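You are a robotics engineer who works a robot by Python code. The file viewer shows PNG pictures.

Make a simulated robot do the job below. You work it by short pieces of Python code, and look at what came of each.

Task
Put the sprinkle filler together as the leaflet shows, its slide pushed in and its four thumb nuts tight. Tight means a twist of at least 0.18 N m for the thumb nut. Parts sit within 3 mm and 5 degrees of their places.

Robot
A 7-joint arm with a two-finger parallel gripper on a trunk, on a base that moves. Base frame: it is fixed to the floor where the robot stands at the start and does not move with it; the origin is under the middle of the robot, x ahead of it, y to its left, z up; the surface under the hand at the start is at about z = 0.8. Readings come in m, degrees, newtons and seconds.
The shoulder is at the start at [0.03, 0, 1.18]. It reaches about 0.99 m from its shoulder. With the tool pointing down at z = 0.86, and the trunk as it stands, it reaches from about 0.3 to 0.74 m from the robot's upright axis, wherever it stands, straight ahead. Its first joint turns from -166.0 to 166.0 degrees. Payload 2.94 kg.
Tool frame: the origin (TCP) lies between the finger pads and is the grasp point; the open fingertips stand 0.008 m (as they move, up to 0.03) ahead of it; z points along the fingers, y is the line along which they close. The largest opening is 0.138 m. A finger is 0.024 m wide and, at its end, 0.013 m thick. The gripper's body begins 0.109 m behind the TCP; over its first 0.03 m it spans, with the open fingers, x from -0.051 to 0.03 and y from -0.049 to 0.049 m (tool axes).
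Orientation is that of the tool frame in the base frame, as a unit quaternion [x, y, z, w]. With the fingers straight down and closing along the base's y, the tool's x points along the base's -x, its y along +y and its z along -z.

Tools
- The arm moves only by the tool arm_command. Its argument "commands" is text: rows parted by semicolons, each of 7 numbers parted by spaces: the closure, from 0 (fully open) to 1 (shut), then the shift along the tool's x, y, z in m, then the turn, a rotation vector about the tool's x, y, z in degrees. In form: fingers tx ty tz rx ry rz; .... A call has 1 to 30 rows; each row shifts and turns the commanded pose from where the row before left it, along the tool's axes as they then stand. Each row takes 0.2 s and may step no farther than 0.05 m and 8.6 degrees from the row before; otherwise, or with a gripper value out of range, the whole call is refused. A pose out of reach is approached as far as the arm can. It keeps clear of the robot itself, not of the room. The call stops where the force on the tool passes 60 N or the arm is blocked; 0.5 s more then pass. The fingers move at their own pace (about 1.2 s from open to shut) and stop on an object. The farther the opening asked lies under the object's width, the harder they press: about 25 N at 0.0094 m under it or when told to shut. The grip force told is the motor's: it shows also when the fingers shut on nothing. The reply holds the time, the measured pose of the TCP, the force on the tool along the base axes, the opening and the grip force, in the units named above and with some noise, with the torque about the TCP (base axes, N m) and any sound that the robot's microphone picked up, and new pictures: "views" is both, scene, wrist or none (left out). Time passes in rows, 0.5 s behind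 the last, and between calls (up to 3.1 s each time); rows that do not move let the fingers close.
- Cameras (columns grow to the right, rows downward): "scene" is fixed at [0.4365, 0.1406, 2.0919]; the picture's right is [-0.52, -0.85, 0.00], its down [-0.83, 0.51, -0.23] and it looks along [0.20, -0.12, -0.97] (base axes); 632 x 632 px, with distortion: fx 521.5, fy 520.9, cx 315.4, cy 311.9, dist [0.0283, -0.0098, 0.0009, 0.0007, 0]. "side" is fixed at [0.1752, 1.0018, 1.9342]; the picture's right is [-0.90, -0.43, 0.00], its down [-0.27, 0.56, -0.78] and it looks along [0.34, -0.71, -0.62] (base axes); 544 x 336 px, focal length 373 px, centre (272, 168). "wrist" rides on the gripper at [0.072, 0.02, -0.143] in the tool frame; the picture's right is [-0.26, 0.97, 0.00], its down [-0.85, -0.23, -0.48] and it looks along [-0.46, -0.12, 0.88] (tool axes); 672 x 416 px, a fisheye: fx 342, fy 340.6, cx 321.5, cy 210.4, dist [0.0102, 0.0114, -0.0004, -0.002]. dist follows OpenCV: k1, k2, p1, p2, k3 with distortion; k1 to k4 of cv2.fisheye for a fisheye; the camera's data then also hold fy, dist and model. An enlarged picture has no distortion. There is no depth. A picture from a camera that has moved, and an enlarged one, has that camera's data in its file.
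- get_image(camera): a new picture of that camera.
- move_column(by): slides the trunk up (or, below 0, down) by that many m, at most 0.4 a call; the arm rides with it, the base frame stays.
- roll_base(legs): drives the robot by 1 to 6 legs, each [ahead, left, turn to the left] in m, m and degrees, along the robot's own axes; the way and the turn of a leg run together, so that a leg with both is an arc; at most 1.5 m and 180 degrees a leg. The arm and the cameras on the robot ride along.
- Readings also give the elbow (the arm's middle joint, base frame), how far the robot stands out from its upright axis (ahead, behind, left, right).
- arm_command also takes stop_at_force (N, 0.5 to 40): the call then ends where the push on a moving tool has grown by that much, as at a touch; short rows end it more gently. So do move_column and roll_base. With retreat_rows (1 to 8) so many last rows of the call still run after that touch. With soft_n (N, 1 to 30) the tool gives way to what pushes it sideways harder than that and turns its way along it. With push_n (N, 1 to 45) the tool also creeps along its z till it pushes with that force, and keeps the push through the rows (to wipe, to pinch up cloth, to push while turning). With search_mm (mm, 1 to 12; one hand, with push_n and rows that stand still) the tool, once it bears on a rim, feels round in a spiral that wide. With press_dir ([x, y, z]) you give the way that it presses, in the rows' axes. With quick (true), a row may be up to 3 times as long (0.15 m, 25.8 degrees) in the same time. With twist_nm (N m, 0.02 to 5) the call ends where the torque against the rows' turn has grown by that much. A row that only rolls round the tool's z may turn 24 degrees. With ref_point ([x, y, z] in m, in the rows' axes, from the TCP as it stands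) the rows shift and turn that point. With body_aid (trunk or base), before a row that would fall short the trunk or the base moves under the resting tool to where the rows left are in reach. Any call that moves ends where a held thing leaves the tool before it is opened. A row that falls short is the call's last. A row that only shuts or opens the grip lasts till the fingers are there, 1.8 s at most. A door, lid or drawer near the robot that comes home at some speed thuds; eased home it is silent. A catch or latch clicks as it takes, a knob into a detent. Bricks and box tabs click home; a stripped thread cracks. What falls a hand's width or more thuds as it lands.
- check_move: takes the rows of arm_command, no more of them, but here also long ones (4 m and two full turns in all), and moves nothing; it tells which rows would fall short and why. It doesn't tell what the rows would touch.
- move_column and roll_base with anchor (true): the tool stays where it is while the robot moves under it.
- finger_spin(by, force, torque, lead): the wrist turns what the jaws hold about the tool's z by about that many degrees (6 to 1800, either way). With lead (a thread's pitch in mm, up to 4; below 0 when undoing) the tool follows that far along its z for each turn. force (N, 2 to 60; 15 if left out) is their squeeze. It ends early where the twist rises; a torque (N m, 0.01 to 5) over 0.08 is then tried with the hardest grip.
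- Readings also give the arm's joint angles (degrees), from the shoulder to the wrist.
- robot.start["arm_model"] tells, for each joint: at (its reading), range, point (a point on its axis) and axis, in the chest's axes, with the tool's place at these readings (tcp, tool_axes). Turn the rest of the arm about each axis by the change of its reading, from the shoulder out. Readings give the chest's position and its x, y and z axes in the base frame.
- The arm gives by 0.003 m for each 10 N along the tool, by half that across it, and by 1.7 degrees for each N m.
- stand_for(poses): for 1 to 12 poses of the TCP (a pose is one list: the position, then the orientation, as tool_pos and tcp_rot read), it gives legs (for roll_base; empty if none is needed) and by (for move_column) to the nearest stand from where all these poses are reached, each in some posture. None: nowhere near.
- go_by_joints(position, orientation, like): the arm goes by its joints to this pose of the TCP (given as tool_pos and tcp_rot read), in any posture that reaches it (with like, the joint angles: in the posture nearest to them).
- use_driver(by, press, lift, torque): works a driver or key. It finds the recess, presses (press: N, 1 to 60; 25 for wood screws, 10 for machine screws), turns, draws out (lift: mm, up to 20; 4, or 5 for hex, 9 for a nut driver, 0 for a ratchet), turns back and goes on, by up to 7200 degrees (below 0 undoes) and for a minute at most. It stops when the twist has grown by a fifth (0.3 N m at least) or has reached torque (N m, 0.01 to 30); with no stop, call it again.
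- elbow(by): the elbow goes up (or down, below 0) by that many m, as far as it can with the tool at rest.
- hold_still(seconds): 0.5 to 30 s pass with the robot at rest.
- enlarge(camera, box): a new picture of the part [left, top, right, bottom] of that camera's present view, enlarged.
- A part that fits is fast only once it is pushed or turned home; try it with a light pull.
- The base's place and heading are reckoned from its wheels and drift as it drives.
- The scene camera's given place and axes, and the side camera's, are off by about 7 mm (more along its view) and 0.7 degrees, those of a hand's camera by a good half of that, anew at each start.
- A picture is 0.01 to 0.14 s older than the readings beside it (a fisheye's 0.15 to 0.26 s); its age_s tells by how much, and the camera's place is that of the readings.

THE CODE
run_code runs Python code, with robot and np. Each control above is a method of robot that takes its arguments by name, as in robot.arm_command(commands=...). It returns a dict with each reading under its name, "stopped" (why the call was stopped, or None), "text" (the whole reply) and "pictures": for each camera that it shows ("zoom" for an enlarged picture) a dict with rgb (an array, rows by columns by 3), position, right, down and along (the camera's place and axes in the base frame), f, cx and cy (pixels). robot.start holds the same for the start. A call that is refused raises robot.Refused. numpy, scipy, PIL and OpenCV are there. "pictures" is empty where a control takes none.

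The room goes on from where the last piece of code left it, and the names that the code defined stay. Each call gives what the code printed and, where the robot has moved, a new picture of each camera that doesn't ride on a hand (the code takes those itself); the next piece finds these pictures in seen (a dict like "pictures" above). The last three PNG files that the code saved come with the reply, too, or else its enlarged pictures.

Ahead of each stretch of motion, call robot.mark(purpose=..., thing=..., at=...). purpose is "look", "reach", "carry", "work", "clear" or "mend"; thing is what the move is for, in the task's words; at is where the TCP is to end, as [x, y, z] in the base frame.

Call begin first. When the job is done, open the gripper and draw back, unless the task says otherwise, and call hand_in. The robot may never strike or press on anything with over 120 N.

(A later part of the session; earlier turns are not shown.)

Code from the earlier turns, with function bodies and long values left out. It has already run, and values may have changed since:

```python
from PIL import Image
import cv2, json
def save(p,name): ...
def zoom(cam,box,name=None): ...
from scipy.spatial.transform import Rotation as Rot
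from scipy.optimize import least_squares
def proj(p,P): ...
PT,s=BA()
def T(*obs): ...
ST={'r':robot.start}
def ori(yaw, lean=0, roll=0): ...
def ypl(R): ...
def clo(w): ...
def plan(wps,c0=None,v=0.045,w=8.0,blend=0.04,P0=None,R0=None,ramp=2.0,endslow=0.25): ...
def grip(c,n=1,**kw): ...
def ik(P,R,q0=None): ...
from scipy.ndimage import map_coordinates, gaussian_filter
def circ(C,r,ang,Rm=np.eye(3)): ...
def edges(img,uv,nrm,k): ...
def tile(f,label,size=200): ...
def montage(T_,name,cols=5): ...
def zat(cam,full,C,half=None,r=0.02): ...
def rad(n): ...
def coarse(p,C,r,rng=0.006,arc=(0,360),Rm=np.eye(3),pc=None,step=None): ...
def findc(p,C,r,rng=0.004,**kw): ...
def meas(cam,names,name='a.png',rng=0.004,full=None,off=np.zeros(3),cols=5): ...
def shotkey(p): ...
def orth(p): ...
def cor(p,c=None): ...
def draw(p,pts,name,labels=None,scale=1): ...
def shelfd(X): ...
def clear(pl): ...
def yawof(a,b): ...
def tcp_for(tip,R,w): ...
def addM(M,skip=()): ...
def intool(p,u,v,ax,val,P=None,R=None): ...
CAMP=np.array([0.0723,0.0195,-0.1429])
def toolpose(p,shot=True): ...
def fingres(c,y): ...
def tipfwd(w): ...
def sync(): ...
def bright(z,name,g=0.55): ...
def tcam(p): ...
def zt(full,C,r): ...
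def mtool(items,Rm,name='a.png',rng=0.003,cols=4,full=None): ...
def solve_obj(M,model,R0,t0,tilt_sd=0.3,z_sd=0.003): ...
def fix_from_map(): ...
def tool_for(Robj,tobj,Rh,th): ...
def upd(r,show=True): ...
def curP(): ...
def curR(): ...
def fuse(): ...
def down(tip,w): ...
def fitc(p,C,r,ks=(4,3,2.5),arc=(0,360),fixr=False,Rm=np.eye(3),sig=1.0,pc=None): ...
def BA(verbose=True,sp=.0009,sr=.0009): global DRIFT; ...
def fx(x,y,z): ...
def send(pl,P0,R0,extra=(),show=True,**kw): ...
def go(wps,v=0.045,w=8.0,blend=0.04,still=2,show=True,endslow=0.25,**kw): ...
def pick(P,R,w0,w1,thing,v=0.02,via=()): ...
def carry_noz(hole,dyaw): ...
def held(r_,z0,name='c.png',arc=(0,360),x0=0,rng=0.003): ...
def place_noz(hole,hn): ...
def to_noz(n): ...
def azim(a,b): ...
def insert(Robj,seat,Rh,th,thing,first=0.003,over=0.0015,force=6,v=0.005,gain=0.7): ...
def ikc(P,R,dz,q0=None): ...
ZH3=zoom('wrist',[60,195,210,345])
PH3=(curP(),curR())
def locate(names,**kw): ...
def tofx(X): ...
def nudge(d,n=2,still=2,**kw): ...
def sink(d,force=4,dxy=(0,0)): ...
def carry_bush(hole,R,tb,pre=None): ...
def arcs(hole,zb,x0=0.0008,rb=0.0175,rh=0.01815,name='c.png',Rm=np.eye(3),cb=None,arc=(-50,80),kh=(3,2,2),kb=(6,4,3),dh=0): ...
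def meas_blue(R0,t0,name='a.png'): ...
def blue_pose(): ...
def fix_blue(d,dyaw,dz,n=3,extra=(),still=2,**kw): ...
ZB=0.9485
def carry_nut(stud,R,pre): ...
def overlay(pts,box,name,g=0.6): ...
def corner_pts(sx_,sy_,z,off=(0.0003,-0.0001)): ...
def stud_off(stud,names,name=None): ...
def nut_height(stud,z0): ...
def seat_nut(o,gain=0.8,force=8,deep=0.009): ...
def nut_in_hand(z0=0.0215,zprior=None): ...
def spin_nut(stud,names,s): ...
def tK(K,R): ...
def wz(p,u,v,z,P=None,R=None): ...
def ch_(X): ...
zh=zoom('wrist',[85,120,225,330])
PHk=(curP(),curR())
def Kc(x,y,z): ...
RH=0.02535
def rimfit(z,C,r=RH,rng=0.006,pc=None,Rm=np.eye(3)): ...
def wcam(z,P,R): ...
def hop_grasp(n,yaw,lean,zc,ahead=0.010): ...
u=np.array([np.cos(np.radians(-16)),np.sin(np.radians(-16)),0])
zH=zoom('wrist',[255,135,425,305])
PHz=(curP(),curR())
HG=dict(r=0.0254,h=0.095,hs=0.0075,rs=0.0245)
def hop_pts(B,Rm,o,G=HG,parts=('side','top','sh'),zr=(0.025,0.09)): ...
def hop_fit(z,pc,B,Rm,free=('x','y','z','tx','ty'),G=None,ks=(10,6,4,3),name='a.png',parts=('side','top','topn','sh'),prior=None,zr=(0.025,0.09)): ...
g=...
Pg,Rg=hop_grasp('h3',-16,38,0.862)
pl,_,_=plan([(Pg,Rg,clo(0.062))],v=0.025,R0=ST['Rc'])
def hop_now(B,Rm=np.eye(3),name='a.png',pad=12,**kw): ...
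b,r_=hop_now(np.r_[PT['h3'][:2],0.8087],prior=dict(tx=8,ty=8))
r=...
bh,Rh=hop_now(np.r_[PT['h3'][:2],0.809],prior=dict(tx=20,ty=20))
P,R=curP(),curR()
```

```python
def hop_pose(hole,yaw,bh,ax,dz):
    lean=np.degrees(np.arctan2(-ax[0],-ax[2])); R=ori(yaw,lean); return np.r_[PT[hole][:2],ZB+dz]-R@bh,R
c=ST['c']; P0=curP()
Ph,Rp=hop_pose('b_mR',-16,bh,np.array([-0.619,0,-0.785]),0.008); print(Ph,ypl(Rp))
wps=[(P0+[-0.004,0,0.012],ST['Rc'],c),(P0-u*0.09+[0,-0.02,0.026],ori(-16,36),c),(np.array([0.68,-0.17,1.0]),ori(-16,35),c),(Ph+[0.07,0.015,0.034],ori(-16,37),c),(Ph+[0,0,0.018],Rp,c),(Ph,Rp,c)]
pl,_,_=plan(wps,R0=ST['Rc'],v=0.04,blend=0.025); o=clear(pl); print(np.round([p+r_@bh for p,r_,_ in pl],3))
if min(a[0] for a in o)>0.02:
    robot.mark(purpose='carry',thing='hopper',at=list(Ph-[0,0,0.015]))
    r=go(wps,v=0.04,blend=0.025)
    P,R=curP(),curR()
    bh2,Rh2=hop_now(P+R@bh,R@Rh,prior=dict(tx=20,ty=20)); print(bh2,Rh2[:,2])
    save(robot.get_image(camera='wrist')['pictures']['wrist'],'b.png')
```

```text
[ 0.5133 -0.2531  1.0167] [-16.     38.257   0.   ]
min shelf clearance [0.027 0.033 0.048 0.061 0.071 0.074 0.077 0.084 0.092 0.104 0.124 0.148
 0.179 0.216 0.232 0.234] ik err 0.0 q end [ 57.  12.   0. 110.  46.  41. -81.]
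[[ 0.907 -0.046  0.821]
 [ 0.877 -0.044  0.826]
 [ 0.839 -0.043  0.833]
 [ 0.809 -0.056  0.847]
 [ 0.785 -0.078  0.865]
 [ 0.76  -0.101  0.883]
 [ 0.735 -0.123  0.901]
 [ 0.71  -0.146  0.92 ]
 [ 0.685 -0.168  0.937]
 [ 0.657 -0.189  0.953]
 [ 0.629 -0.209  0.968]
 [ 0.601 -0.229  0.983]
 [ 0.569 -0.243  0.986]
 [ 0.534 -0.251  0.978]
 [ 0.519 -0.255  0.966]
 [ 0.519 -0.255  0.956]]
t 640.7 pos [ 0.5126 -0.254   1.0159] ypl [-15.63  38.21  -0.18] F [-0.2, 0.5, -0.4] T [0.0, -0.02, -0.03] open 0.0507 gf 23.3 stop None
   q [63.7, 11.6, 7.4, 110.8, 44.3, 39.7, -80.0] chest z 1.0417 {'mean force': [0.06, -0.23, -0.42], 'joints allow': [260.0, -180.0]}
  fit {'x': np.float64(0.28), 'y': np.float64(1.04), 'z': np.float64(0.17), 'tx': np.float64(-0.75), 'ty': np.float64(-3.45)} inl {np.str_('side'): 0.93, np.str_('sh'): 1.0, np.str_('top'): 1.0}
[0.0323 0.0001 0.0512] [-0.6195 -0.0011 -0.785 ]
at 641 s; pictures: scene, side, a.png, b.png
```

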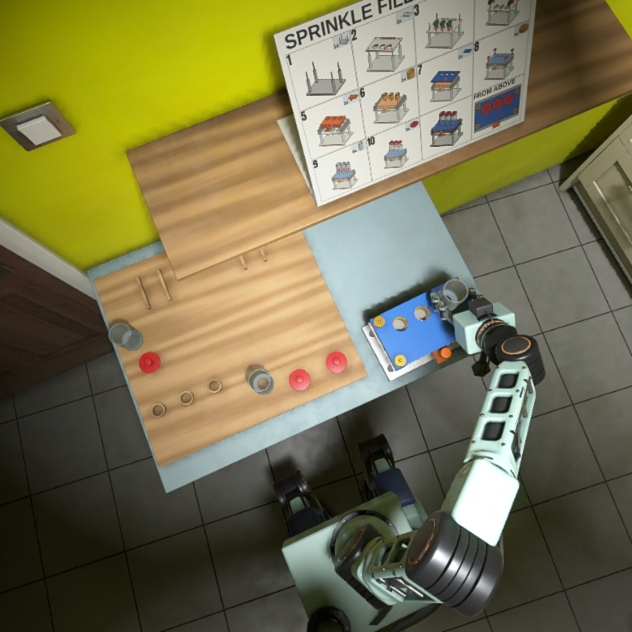

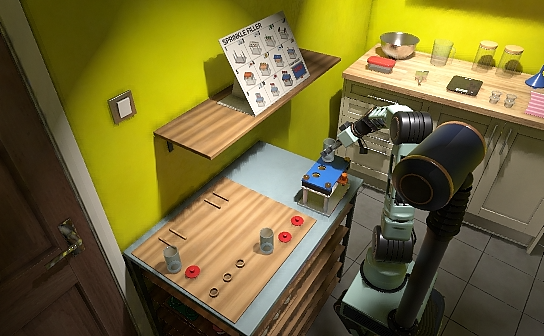

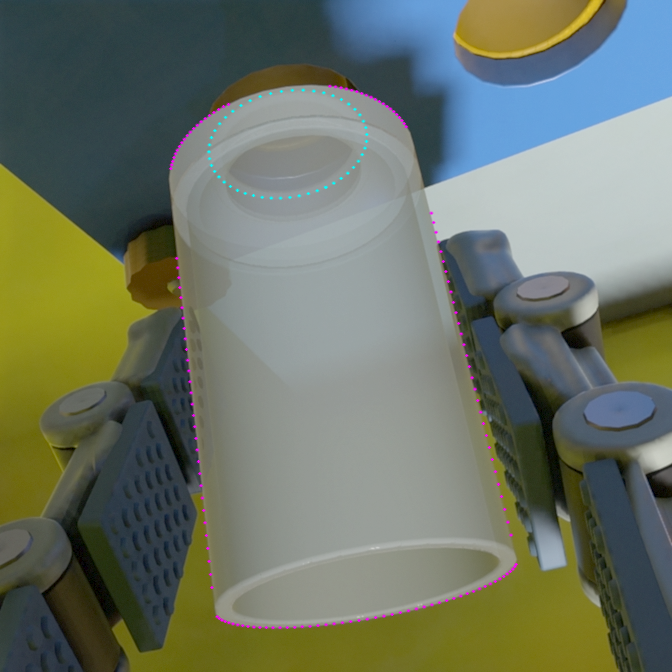

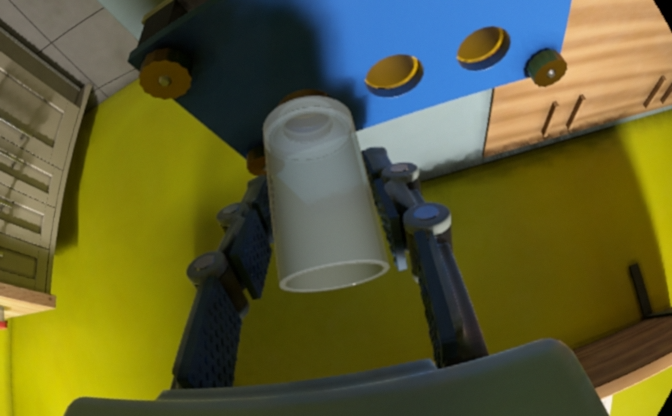

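```python
def hop_off(hole,names,name='a.png',arc=(-48,48)):
    M=locate(names,name=name); P,R=curP(),curR(); F=P+R@bh
    # the hole's own near arc
    o=P+R@CAMP; a0=np.degrees(np.arctan2(*(o-PT[hole])[[1,0]]))
    full=robot.get_image(camera='wrist')['pictures']['wrist']; C=R.T@(PT[hole]-P); z=zt(full,C,0.028); pc=tcam(z)
    fh=fitc(z,C,rad(hole),ks=(5,3,2),arc=(a0+arc[0],a0+arc[1]),fixr=True,pc=pc,Rm=R.T)
    im=(255*(z['rgb']/255.)**0.6).astype(np.uint8)
    for q in fh['ring']: cv2.circle(im,tuple(np.round(q*16).astype(int)),20,(255,0,255),-1,cv2.LINE_AA,4)
    for q in proj(pc,circ(bh,0.0166,np.linspace(0,6.283,50),Rh)): cv2.circle(im,tuple(np.round(q*16).astype(int)),14,(0,255,255),-1,cv2.LINE_AA,4)
    Image.fromarray(im).save('b.png')
    Hd=P+R@fh['C']; print('  hole - foot: by map',((PT[hole]-F)*1000).round(1),'by arc',((Hd-F)*1000).round(1),'inl %.2f'%fh['inl'],'axis tilt deg',np.degrees((R@Rh[:,2])[:2]).round(2))
    return PT[hole]-F,Hd-F
bh,Rh=bh2,Rh2
d1,d2=hop_off('b_mR',['b_mM','b_mL','pFR_top','pBL_top'])
```

```text
b_mM d(mm) [ 1.3 -0.3] dia 34.2 inl 0.96
b_mL d(mm) [ 1.5 -0.4] dia 34.2 inl 0.94
pFR_top d(mm) [ 1.3 -0.4] dia 4.0 inl 0.83
pBL_top d(mm) [-1.8 -0.9] dia 3.7 inl 0.74
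  located with ['b_mM', 'b_mL', 'pFR_top'] shift [-1.2  0.3 -0.1] rot [0. 0. 0.] res [0.3 0.4 0.2] -> [ 0.5116 -0.2526  1.0159] [-15.71  38.22  -0.14]
  hole - foot: by map [ 1.7 -0.3 -7.2] by arc [ 1.3 -0.1 -7.2] inl 0.89 axis tilt deg [0.07 0.03]
at 641 s; pictures: a.png, b.png
```

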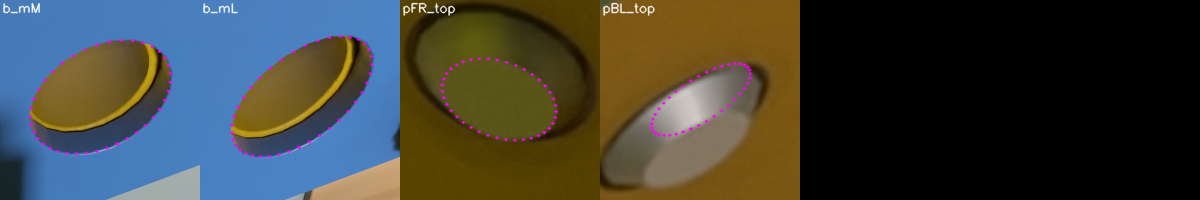

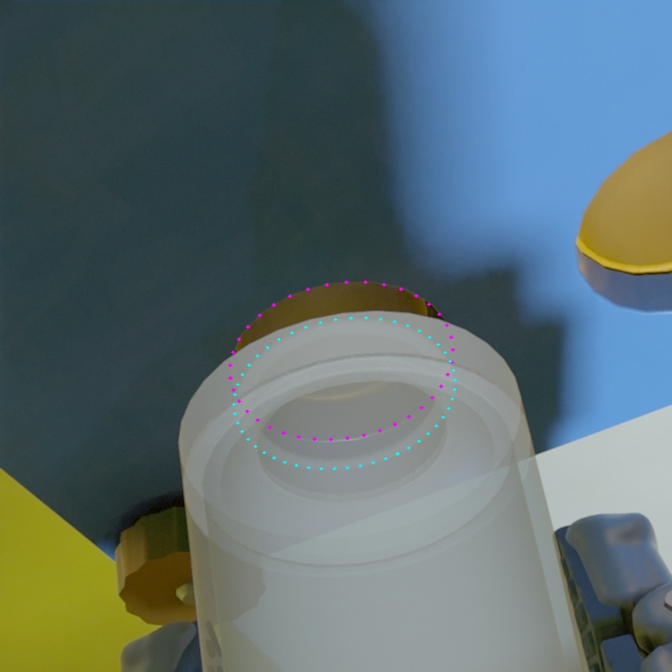

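```python
def nudge_b(d,**kw): return nudge(ST['Rc'].T@np.array(d),**kw)
nudge_b([0.0013,-0.0002,-0.0047])
d1,d2=hop_off('b_mR',['b_mM','b_mL','pFR_top'])
```

```text
t 641.6 pos [ 0.5143 -0.2542  1.0103] ypl [-15.63  38.21  -0.18] F [-0.1, 0.5, -0.7] T [0.0, 0.0, 0.0] open 0.0507 gf 23.6 stop None
   q [63.7, 12.3, 7.5, 110.8, 44.6, 39.1, -80.6] chest z 1.0417 {'mean force': [-0.42, -0.16, -0.47], 'joints allow': [260.0, -180.0]}
b_mM d(mm) [ 1.8 -0.4] dia 34.4 inl 0.97
b_mL d(mm) [ 1.9 -0.1] dia 34.4 inl 0.93
pFR_top d(mm) [ 1.7 -1.5] dia 4.0 inl 0.76
  located with ['b_mM', 'b_mL', 'pFR_top'] shift [-0.9  0.4 -1. ] rot [ 0.02 -0.01 -0.02] res [0.5 0.2 0.9] -> [ 0.5128 -0.2541  1.0106] [-15.65  38.16  -0.22]
  hole - foot: by map [ 0.5  1.2 -1.9] by arc [ 1.3 -0.6 -1.9] inl 0.39 axis tilt deg [0.14 0.07]
at 642 s; pictures: scene, side, a.png, b.png
```

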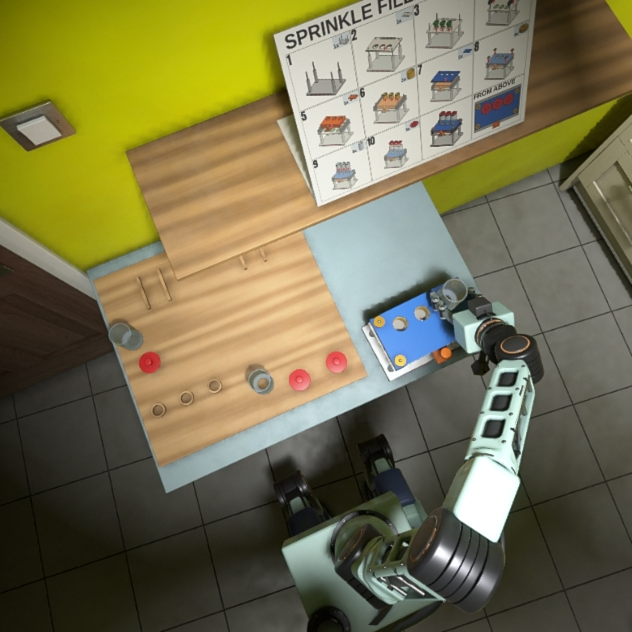

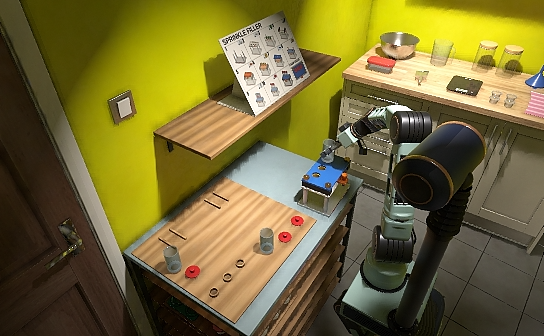

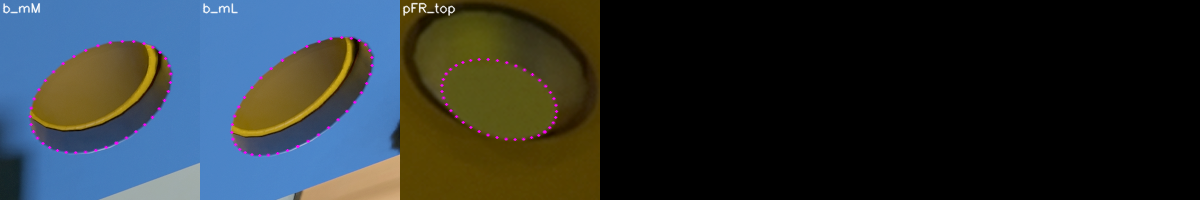

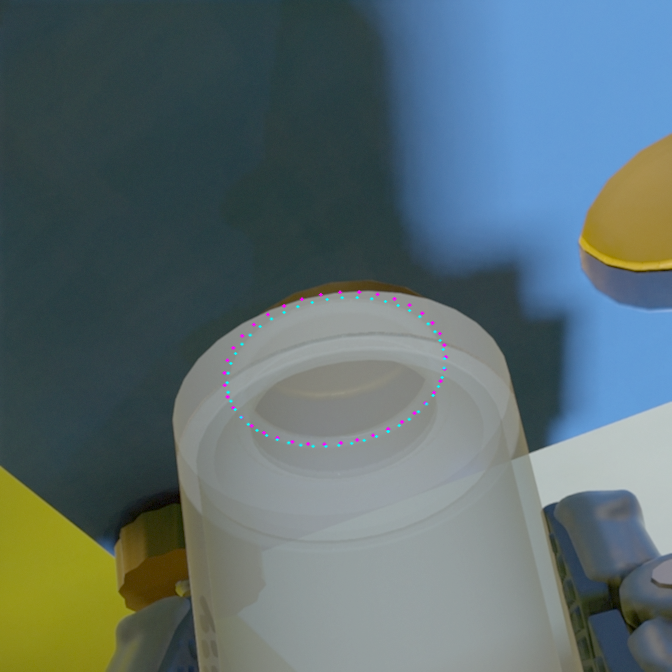

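```python
def sink_b(d,dxy=(0,0),force=6,first=0.0006):
    P=curP(); Rc=ST['Rc']; c=ST['c']; z0=P[2]
    zs=[first*0.5,first]+list(np.arange(first+0.0012,d+1e-6,0.0015)); o=np.r_[dxy,0]
    r=send([(P+o*min(1,(i+1)/1.5)-[0,0,z],Rc,c) for i,z in enumerate(zs)],P,Rc,stop_at_force=force); print('  sank mm',round((z0-curP()[2])*1000,1),'of',round(zs[-1]*1000,1)); return r
r=sink_b(0.0112,(0.0002,0.001),force=7)
M=locate(['b_mM','b_mL','pFR_top'],name=None); P,R=curP(),curR()
b3,R3=hop_now(P+R@bh,R@Rh,prior=dict(tx=20,ty=20),name='a.png'); print('in hand moved',((b3-bh)*1000).round(1),'foot - hole',((P+R@b3-PT['b_mR'])*1000).round(1),'tilt',np.degrees((R@R3[:,2])[:2]).round(2))
```

```text
t 643.5 pos [ 0.5159 -0.2544  1.0102] ypl [-15.63  38.21  -0.18] F [1.2, -0.1, 0.5] T [0.0, -0.02, 0.01] open 0.0507 gf 23.3 stop stopped in row 7: the force on the tool changed by as much as was asked; the commanded pose now lies on the row's line, as far along as the tool got
   q [63.5, 12.5, 7.5, 110.7, 44.7, 38.9, -80.5] chest z 1.0416 {'joints allow': [260.0, -180.0], 'stopped in r': "the force on the tool changed by as much as was asked; the commanded pose now lies on the row's line, as far along as the tool got"}
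  sank mm 0.4 of 10.8
b_mM d(mm) [ 1.  -0.1] dia 34.2 inl 0.96
b_mL d(mm) [ 1.  -0.3] dia 34.1 inl 0.94
pFR_top d(mm) [ 1.3 -0. ] dia 4.0 inl 0.88
  located with ['b_mM', 'b_mL', 'pFR_top'] shift [-1.3  0.1  0.2] rot [ 0.01 -0.   -0.01] res [0.4 0.3 0.4] -> [ 0.5145 -0.2538  1.0102] [-15.69  38.2   -0.12]
  fit {'x': np.float64(1.36), 'y': np.float64(-0.16), 'z': np.float64(-0.22), 'tx': np.float64(-0.83), 'ty': np.float64(-1.01)} inl {np.str_('side'): 0.93, np.str_('sh'): 1.0, np.str_('top'): 1.0}
in hand moved [-0. -0.  0.] foot - hole [ 1.3 -0.9  1.5] tilt [0.02 0.05]
at 643 s; pictures: scene, side, a.png
```

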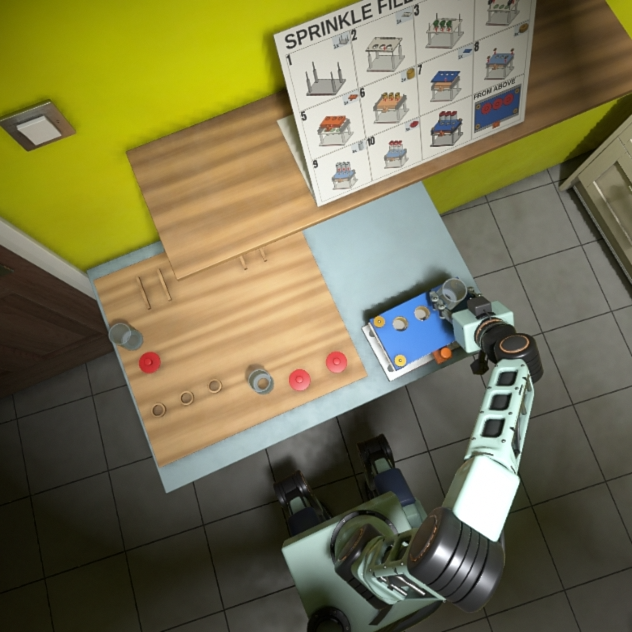

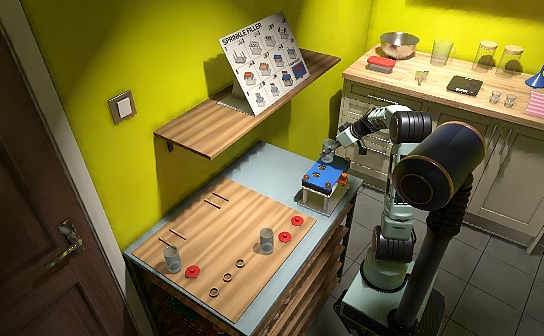

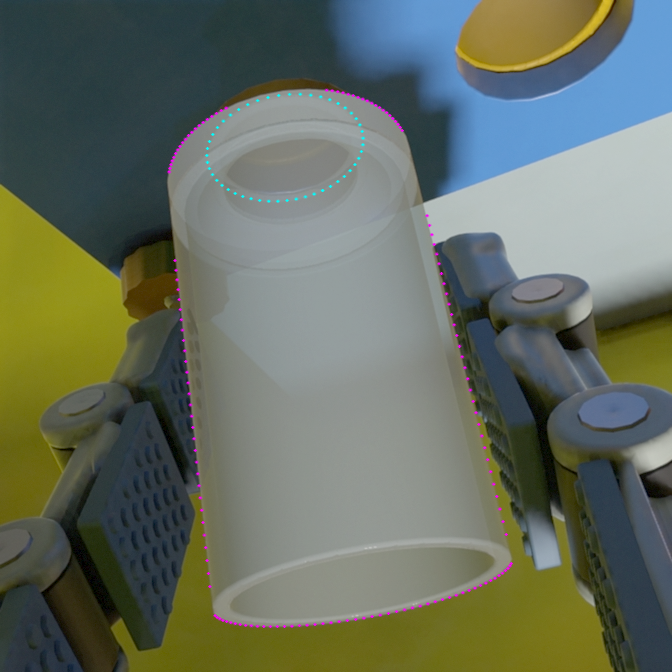

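```python
nudge_b([-0.0010,0.0007,0.0002])
M=locate(['b_mM','b_mL','pFR_top'],name=None); P,R=curP(),curR(); print('foot - hole',((P+R@bh-PT['b_mR'])*1000).round(1))
```

```text
t 644.3 pos [ 0.5124 -0.2534  1.01  ] ypl [-15.63  38.21  -0.18] F [0.3, 0.1, 0.1] T [0.0, -0.02, -0.01] open 0.0507 gf 23.5 stop None
   q [63.6, 12.2, 7.5, 111.1, 44.9, 38.9, -80.8] chest z 1.0417 {'mean force': [-0.18, 0.06, -0.04], 'joints allow': [260.0, -180.0]}
b_mM d(mm) [ 0.2 -0.6] dia 34.4 inl 0.99
b_mL d(mm) [ 0.4 -0.4] dia 34.4 inl 1.00
pFR_top d(mm) [-0.  -1.4] dia 4.0 inl 0.78
  located with ['b_mM', 'b_mL', 'pFR_top'] shift [ 0.5  0.7 -0.7] rot [ 0.01 -0.01 -0.01] res [0.5 0.2 0.4] -> [ 0.5128 -0.2526  1.0103] [-15.67  38.18  -0.16]
foot - hole [-0.6  0.4  1.6]
at 644 s; pictures: scene, side, 1008_zoom.png, 1009_zoom.png, 1010_zoom.png
```

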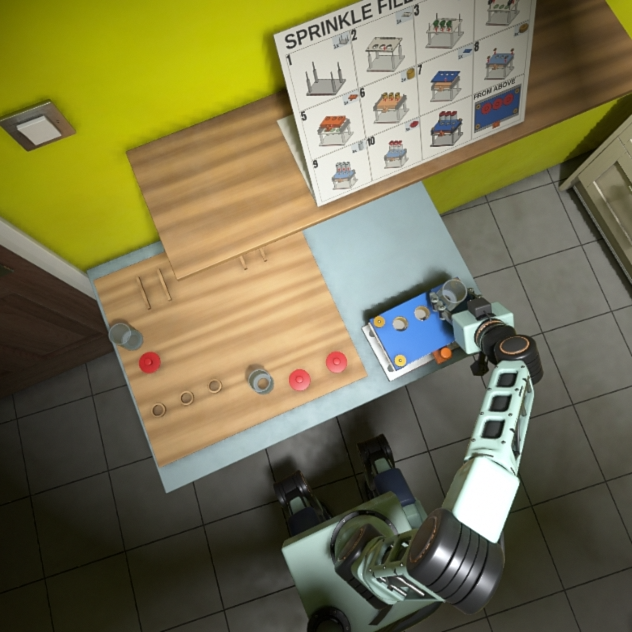

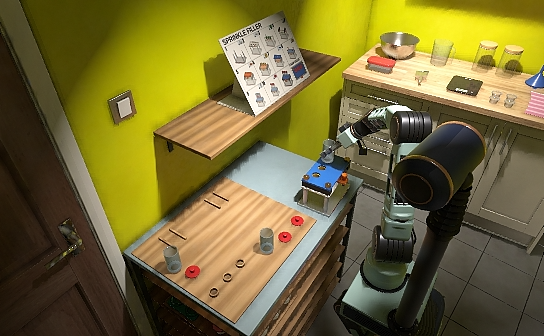

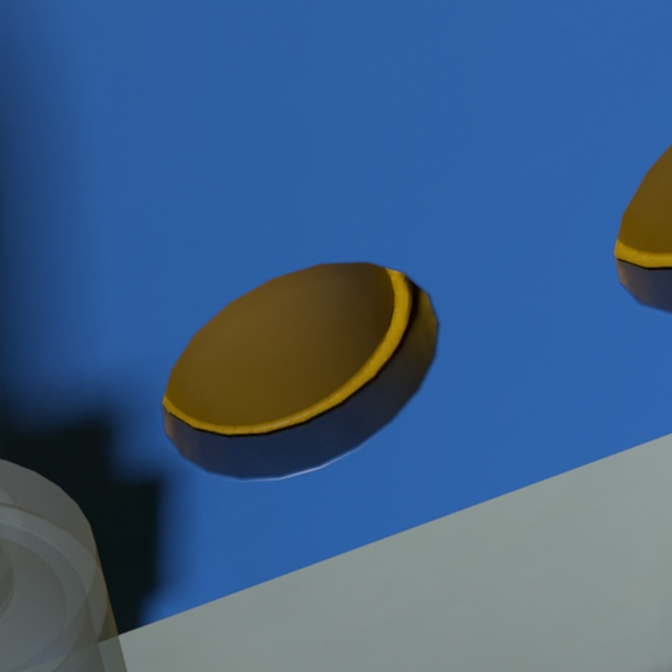

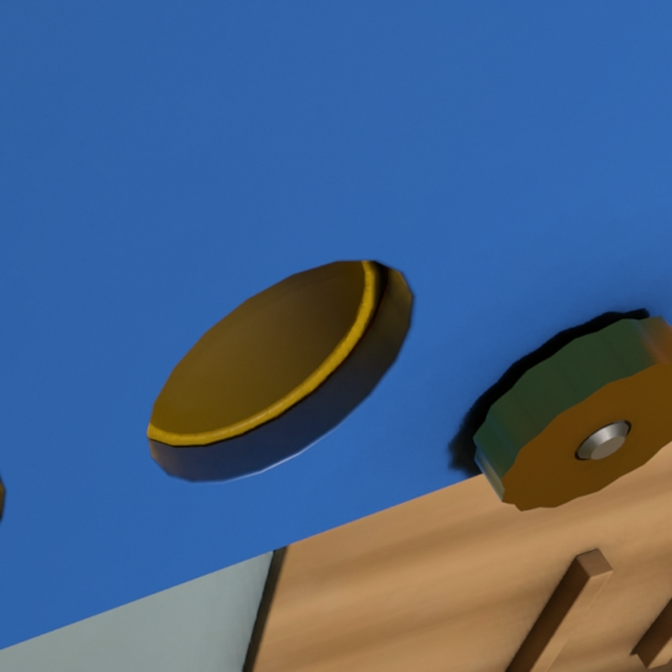

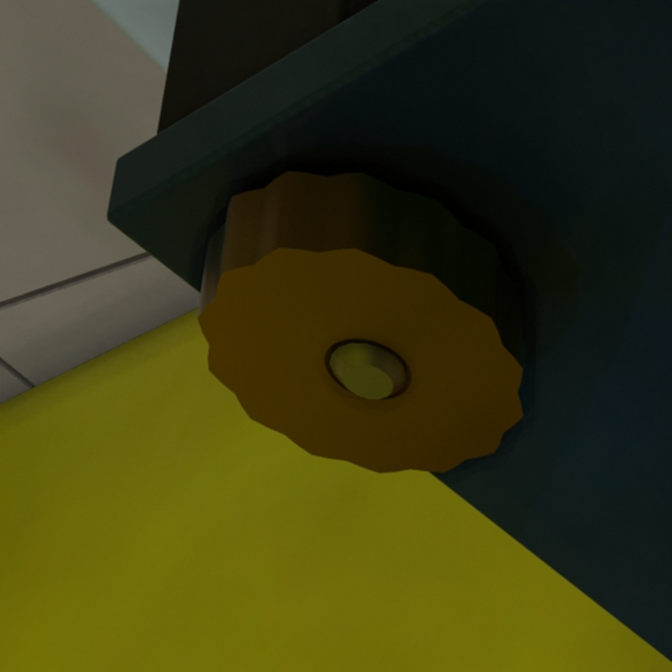

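```python
r=sink_b(0.0112,(0,0),force=7)
M=locate(['b_mM','b_mL','pFR_top'],name='b.png'); P,R=curP(),curR()
b3,R3=hop_now(P+R@bh,R@Rh,prior=dict(tx=20,ty=20),name='a.png'); P,R=curP(),curR(); print('in hand moved',((b3-bh)*1000).round(1),'foot - hole',((P+R@b3-PT['b_mR'])*1000).round(1),'tilt',np.degrees((R@R3[:,2])[:2]).round(2))
```

```text
t 646.0 pos [ 0.5122 -0.2532  1.0099] ypl [-15.52  38.61  -0.53] F [0.6, 0.5, 0.5] T [0.0, -0.06, -0.01] open 0.0507 gf 23.2 stop stopped in row 6: the force on the tool changed by as much as was asked; the commanded pose now lies on the row's line, as far along as the tool got
   q [63.9, 12.0, 7.6, 111.6, 45.8, 38.6, -81.9] chest z 1.0416 {'joints allow': [260.0, -180.0], 'stopped in r': "the force on the tool changed by as much as was asked; the commanded pose now lies on the row's line, as far along as the tool got"}
  sank mm 0.4 of 10.8
b_mM d(mm) [-0.1 -0.5] dia 34.1 inl 1.00
b_mL d(mm) [ 0.  -0.7] dia 34.1 inl 0.94
pFR_top d(mm) [ 0.3 -0.6] dia 4.0 inl 0.89
  located with ['b_mM', 'b_mL', 'pFR_top'] shift [-0.3  0.6  0.2] rot [ 0.01 -0.01 -0.01] res [0.5 0.3 0.4] -> [ 0.5125 -0.2523  1.0101] [-15.54  38.61  -0.52]
  fit {'x': np.float64(0.35), 'y': np.float64(-0.61), 'z': np.float64(-0.18), 'tx': np.float64(-1.01), 'ty': np.float64(-2.03)} inl {np.str_('side'): 0.93, np.str_('sh'): 1.0, np.str_('top'): 1.0}
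in hand moved [-0.1 -0.   0.1] foot - hole [-0.1 -0.4  1.3] tilt [-0.35  0.48]
at 646 s; pictures: scene, side, b.png, a.png
```

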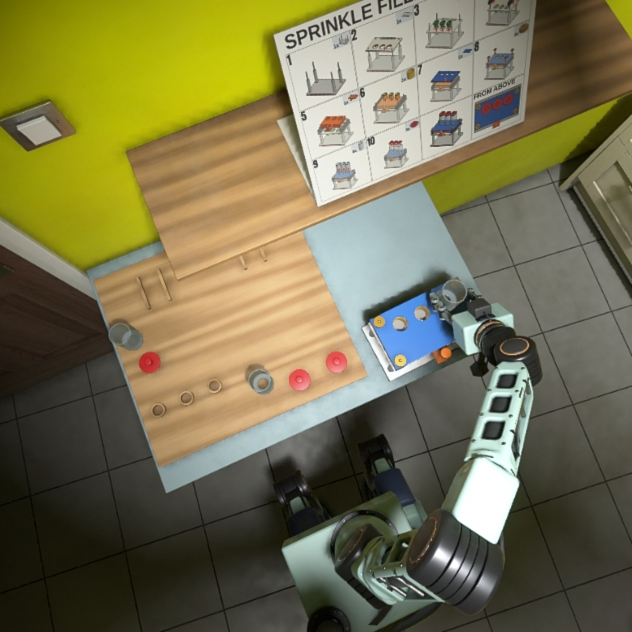

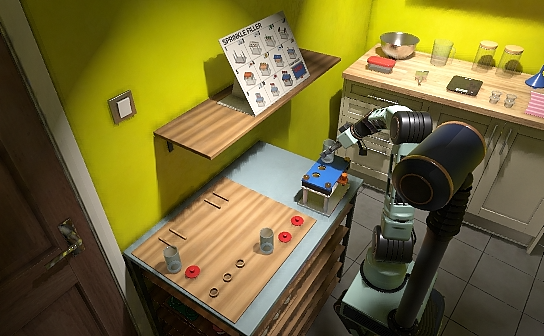

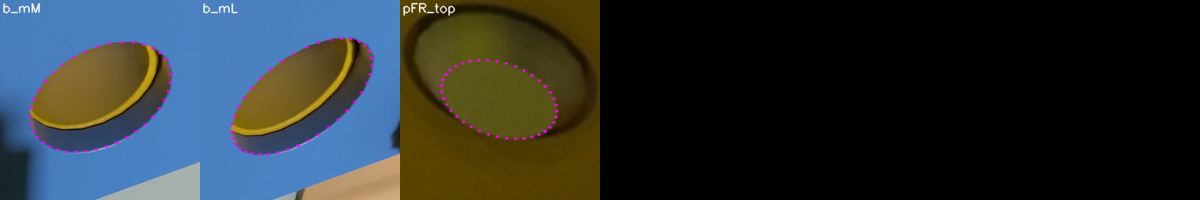

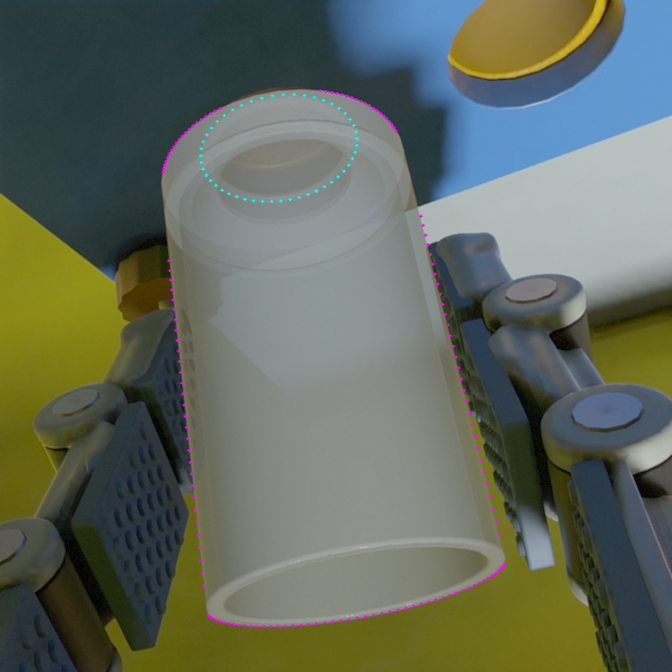

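```python
P,R=curP(),curR(); F=P+R@b3; ax=R@R3[:,2]; top=F+ax*0.094; print('top by hand cam',top)
obs=[];Ts=[]
for cam in ('scene','side'):
    full=robot.get_image(camera=cam)['pictures'][cam]
    z=zat(cam,full,top,r=0.03); f=findc(z,top,RH,0.003); Ts.append(tile(f,cam)); print(cam,((f['C']-top)*1000).round(1),'dia %.1f inl %.2f'%(f['r']*2000,f['inl'])); obs.append((z,*f['uv']))
    for n in ('b_mM','b_mL'):
        z=zat(cam,full,PT[n],r=0.03); f=findc(z,PT[n],rad(n),0.003); Ts.append(tile(f,n)); print('   ',n,((f['C']-PT[n])*1000).round(1),'dia %.1f inl %.2f'%(f['r']*2000,f['inl']))
X,e=T(*obs); print('tri',((X-top)*1000).round(1),e)
montage(Ts,'a.png',6)
z=zoom('wrist',[258,72,358,172]); im=z['rgb'].astype(float); g=im.mean(2); from scipy.ndimage import gaussian_filter as gf
hp=im-gf(im,(12,12,0)); Image.fromarray(np.clip(128+hp*9,0,255).astype(np.uint8)).save('b.png'); ZF=z
```

```text
top by hand cam [ 0.5187 -0.2543  1.0438]
scene [0.7 0.3 0. ] dia 51.1 inl 0.99
    b_mM [-0.   0.1  0. ] dia 34.4 inl 0.90
    b_mL [-0.  0.  0.] dia 34.3 inl 0.90
side [ 1.8 -1.5  0. ] dia 50.5 inl 0.83
    b_mM [ 0.6 -0.9  0. ] dia 33.4 inl 1.00
    b_mL [ 0.6 -0.9  0. ] dia 33.6 inl 1.00
tri [0.8 1.1 1.9] [0.0003 0.0003]
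at 646 s; pictures: a.png, b.png
```

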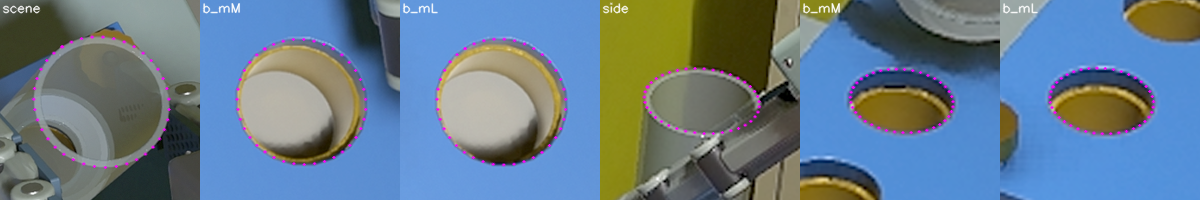

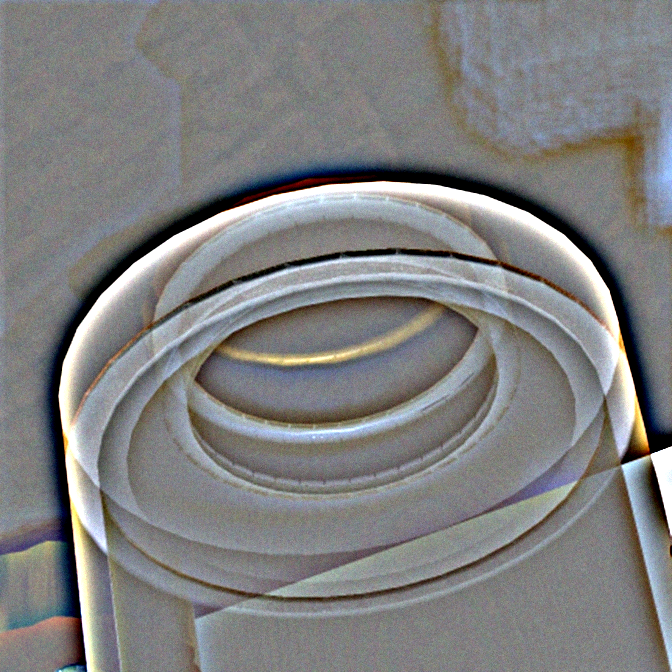

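```python
P,R=curP(),curR(); pc=tcam(ZF); im=ZF['rgb'].astype(float); hp=im-gf(im,(12,12,0)); hp=gf(hp,(0.8,0.8,0)); I=np.clip(128+hp*11,0,255).astype(np.uint8); I=cv2.resize(I,None,fx=2,fy=2,interpolation=cv2.INTER_CUBIC)
def dots(I,pts,col,s=2,r=22):
    for q in pts: cv2.circle(I,tuple(np.round((q*s+(s-1)/2)*16).astype(int)),r,col,-1,cv2.LINE_AA,4)
a=np.linspace(0,6.283,48)
dots(I,proj(pc,circ(R.T@(PT['b_mR']-P),rad('b_mR'),a,R.T)),(255,0,255))
dots(I,proj(pc,circ(b3,0.0166,a,R3)),(0,160,0))
dots(I,proj(pc,circ(b3,0.014,a,R3)),(255,0,0))
Image.fromarray(I[280:1100,220:1140]).save('a.png'); print(rad('b_mR'))
```

```text
0.0171
at 646 s; pictures: a.png
```

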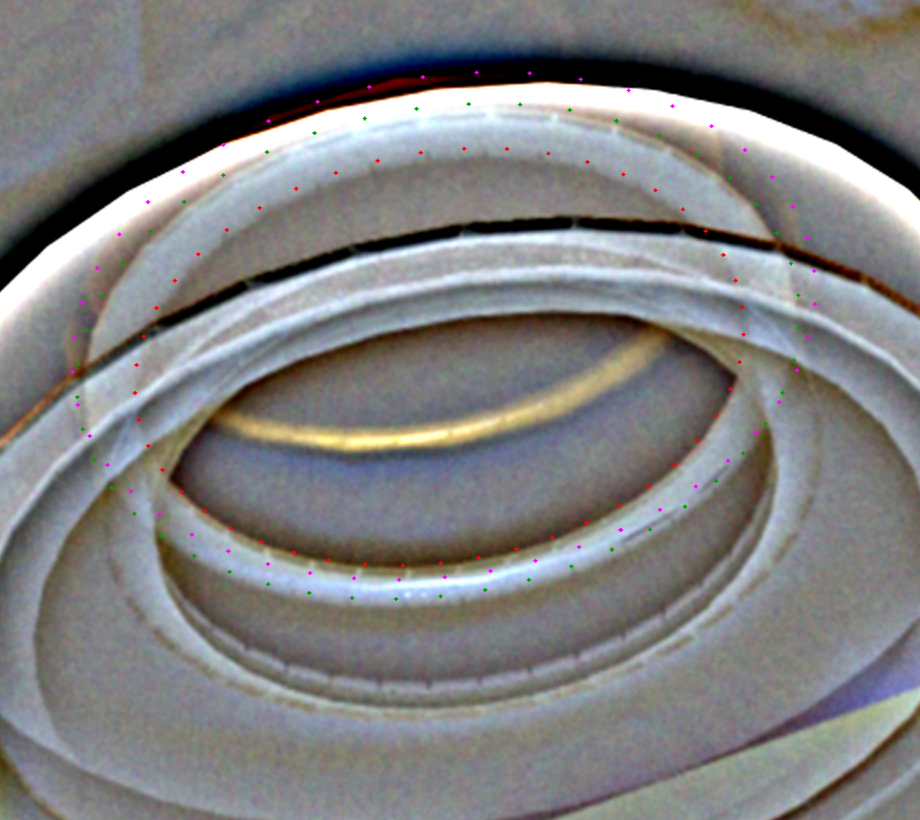

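```python
nudge_b([-0.0010,0.0004,0.0],n=1,still=1)
dn=curR().T@np.array([0,0,-1.]); c=ST['c']
r=robot.arm_command(commands='; '.join(['%.4f 0 0 0 0 0 0'%c]*4),push_n=8,search_mm=3,press_dir=[float(x) for x in dn]); upd(r); ST['Rc']=curR()
M=locate(['b_mM','b_mL','pFR_top'],name='b.png'); P,R=curP(),curR()
b3,R3=hop_now(P+R@bh,R@Rh,prior=dict(tx=20,ty=20),name='a.png'); P,R=curP(),curR(); print('in hand moved',((b3-bh)*1000).round(1),'foot - hole',((P+R@b3-PT['b_mR'])*1000).round(1),'tilt',np.degrees((R@R3[:,2])[:2]).round(2))
```

```text
t 646.6 pos [ 0.5121 -0.2531  1.0096] ypl [-16.05  38.26   0.34] F [0.5, -0.4, -0.8] T [-0.01, 0.02, 0.01] open 0.0507 gf 23.8 stop None
   q [63.9, 12.2, 7.4, 111.2, 45.2, 39.3, -81.1] chest z 1.0417 {'joints allow': [260.0, -180.0]}
t 654.6 pos [ 0.5103 -0.2522  1.0036] ypl [-14.68  39.38  -0.24] F [0.5, 0.0, 2.7] T [-0.03, 0.04, -0.02] open 0.0507 gf 23.9 stop stopped in row 4: it sank and bears again, or is held from two sides; the commanded pose is now the measured one
   q [65.1, 12.6, 7.8, 112.5, 48.7, 38.9, -86.2] chest z 1.0416 {'mean force': [-0.39, 0.11, 6.89], 'joints allow': [260.0, -90.0], 'the tool wen': [-0.003, 0.0001, 0.0009], 'stopped in r': 'it sank and bears again, or is held from two sides; the commanded pose is now the measured one'}
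b_mM d(mm) [ 1.2 -0.5] dia 34.1 inl 0.93
b_mL d(mm) [ 1.3 -0.6] dia 34.0 inl 0.90
pFR_top d(mm) [ 1.9 -1.3] dia 4.0 inl 0.83
  located with ['b_mM', 'b_mL', 'pFR_top'] shift [-1.3  0.6 -0.3] rot [ 0.04 -0.03 -0.04] res [0.9 0.5 1.6] -> [ 0.5091 -0.2515  1.0037] [-14.79  39.49  -0.14]
  fit {'x': np.float64(2.05), 'y': np.float64(-0.98), 'z': np.float64(0.45), 'tx': np.float64(-9.32), 'ty': np.float64(-20.61)} inl {np.str_('side'): 0.93, np.str_('sh'): 1.0, np.str_('top'): 1.0}
in hand moved [-0.8 -0.1  0.4] foot - hole [-0.8  0.2 -4.4] tilt [-2.35  0.87]
at 655 s; pictures: scene, side, b.png, a.png
```

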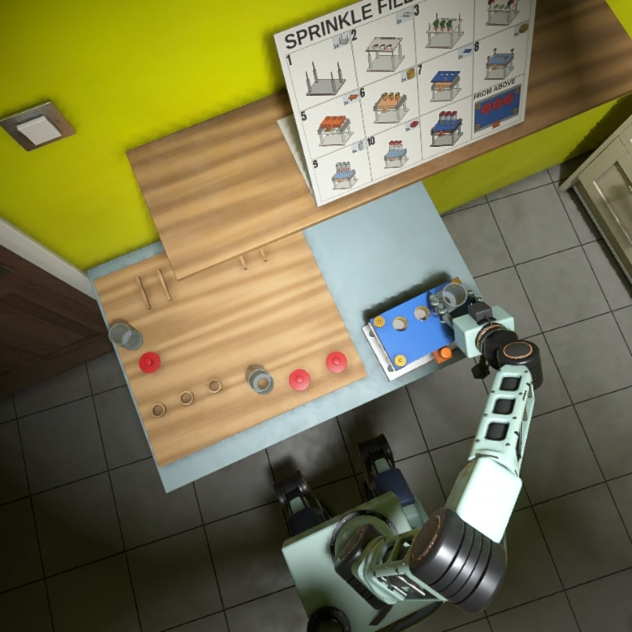

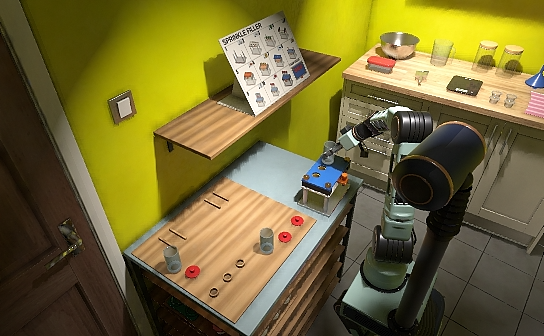

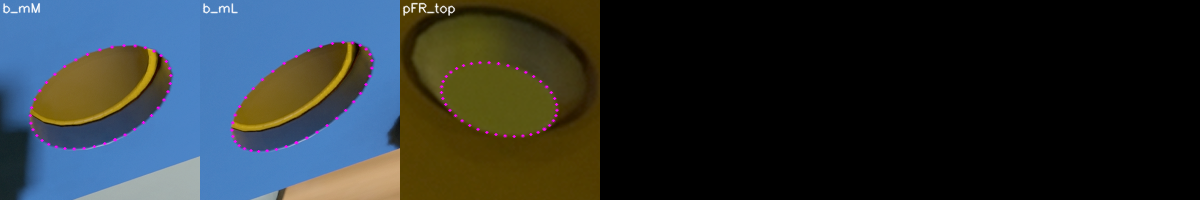

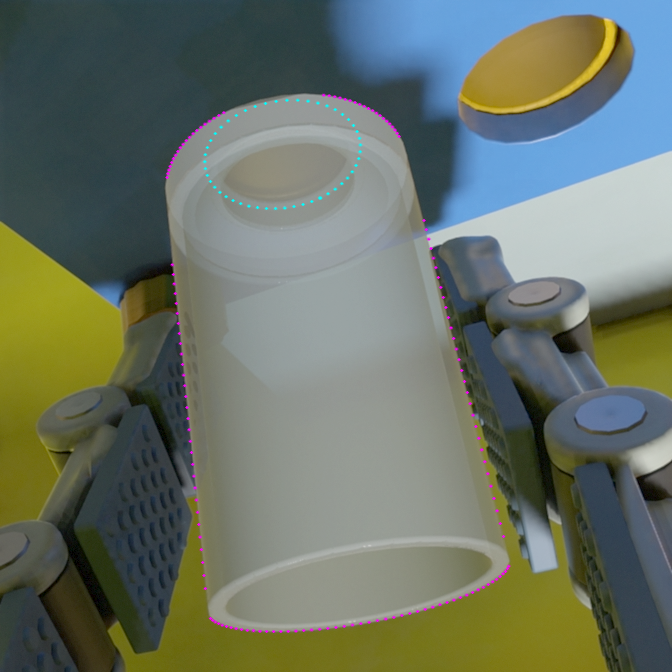

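```python
robot.mark(purpose='clear',thing='hopper',at=list(curP()-curR()[:,2]*0.07))
r=robot.arm_command(commands='; '.join('%.4f 0 0 0 0 0 0'%clo(w) for w in (0.052,0.060,0.072,0.072,0.072))); ST['c']=clo(0.072); upd(r)
M=locate(['b_mM','b_mL','pFR_top'],name=None); P,R=curP(),curR(); e0=ST['est']
b3,R3=hop_now(PT['b_mR']-[0,0,0.0057],np.eye(3),prior=dict(tx=30,ty=30),name='a.png'); P,R=e0; print('foot - hole',((P+R@b3-PT['b_mR'])*1000).round(1),'tilt',np.degrees((R@R3[:,2])[:2]).round(2))
def top_check(hole,z0=1.0365,name='b.png',r=RH):
    top=np.r_[PT[hole][:2],z0]; obs=[];Ts=[]
    for cam in ('scene','side'):
        full=robot.get_image(camera=cam)['pictures'][cam]
        z=zat(cam,full,top,r=0.03); f=findc(z,top,r,0.004); Ts.append(tile(f,cam)); print(' ',cam,((f['C']-top)*1000).round(1),'dia %.1f inl %.2f'%(f['r']*2000,f['inl'])); obs.append((z,*f['uv']))
    X,e=T(*obs); print('  tri',((X-top)*1000).round(1),e); montage(Ts,name,2); return X
X=top_check('b_mR')
```

```text
t 656.5 pos [ 0.5102 -0.2521  1.0032] ypl [-14.73  39.36  -0.1 ] F [0.3, 0.0, 0.3] T [0.03, -0.03, 0.04] open 0.0713 gf 0.1 stop None
   q [65.1, 12.6, 7.8, 112.5, 48.6, 38.8, -86.2] chest z 1.0417 {'mean force': [-0.09, 0.17, 0.3], 'joints allow': [260.0, -90.0]}
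b_mM d(mm) [ 1.6 -0.4] dia 34.3 inl 0.90
b_mL d(mm) [ 1.8 -0.3] dia 34.2 inl 0.94
pFR_top d(mm) [ 1.8 -0.9] dia 4.0 inl 0.86
  located with ['b_mM', 'b_mL', 'pFR_top'] shift [-1.4  0.4 -0.4] rot [ 0.01 -0.01 -0.01] res [0.4 0.2 0.7] -> [ 0.5089 -0.2516  1.0032] [-14.77  39.44  -0.1 ]
  fit {'x': np.float64(0.31), 'y': np.float64(0.03), 'z': np.float64(0.13), 'tx': np.float64(1.56), 'ty': np.float64(4.6)} inl {np.str_('side'): 0.97, np.str_('sh'): 1.0, np.str_('top'): 1.0}
foot - hole [-1.   0.5 -5.9] tilt [ 0.25 -0.1 ]
  scene [ 0.4 -0.   0. ] dia 51.0 inl 1.00
  side [ 1.3 -1.1  0. ] dia 50.8 inl 0.76
  tri [0.6 0.5 1.2] [0.0003 0.0003]
at 657 s; pictures: scene, side, a.png, b.png
```

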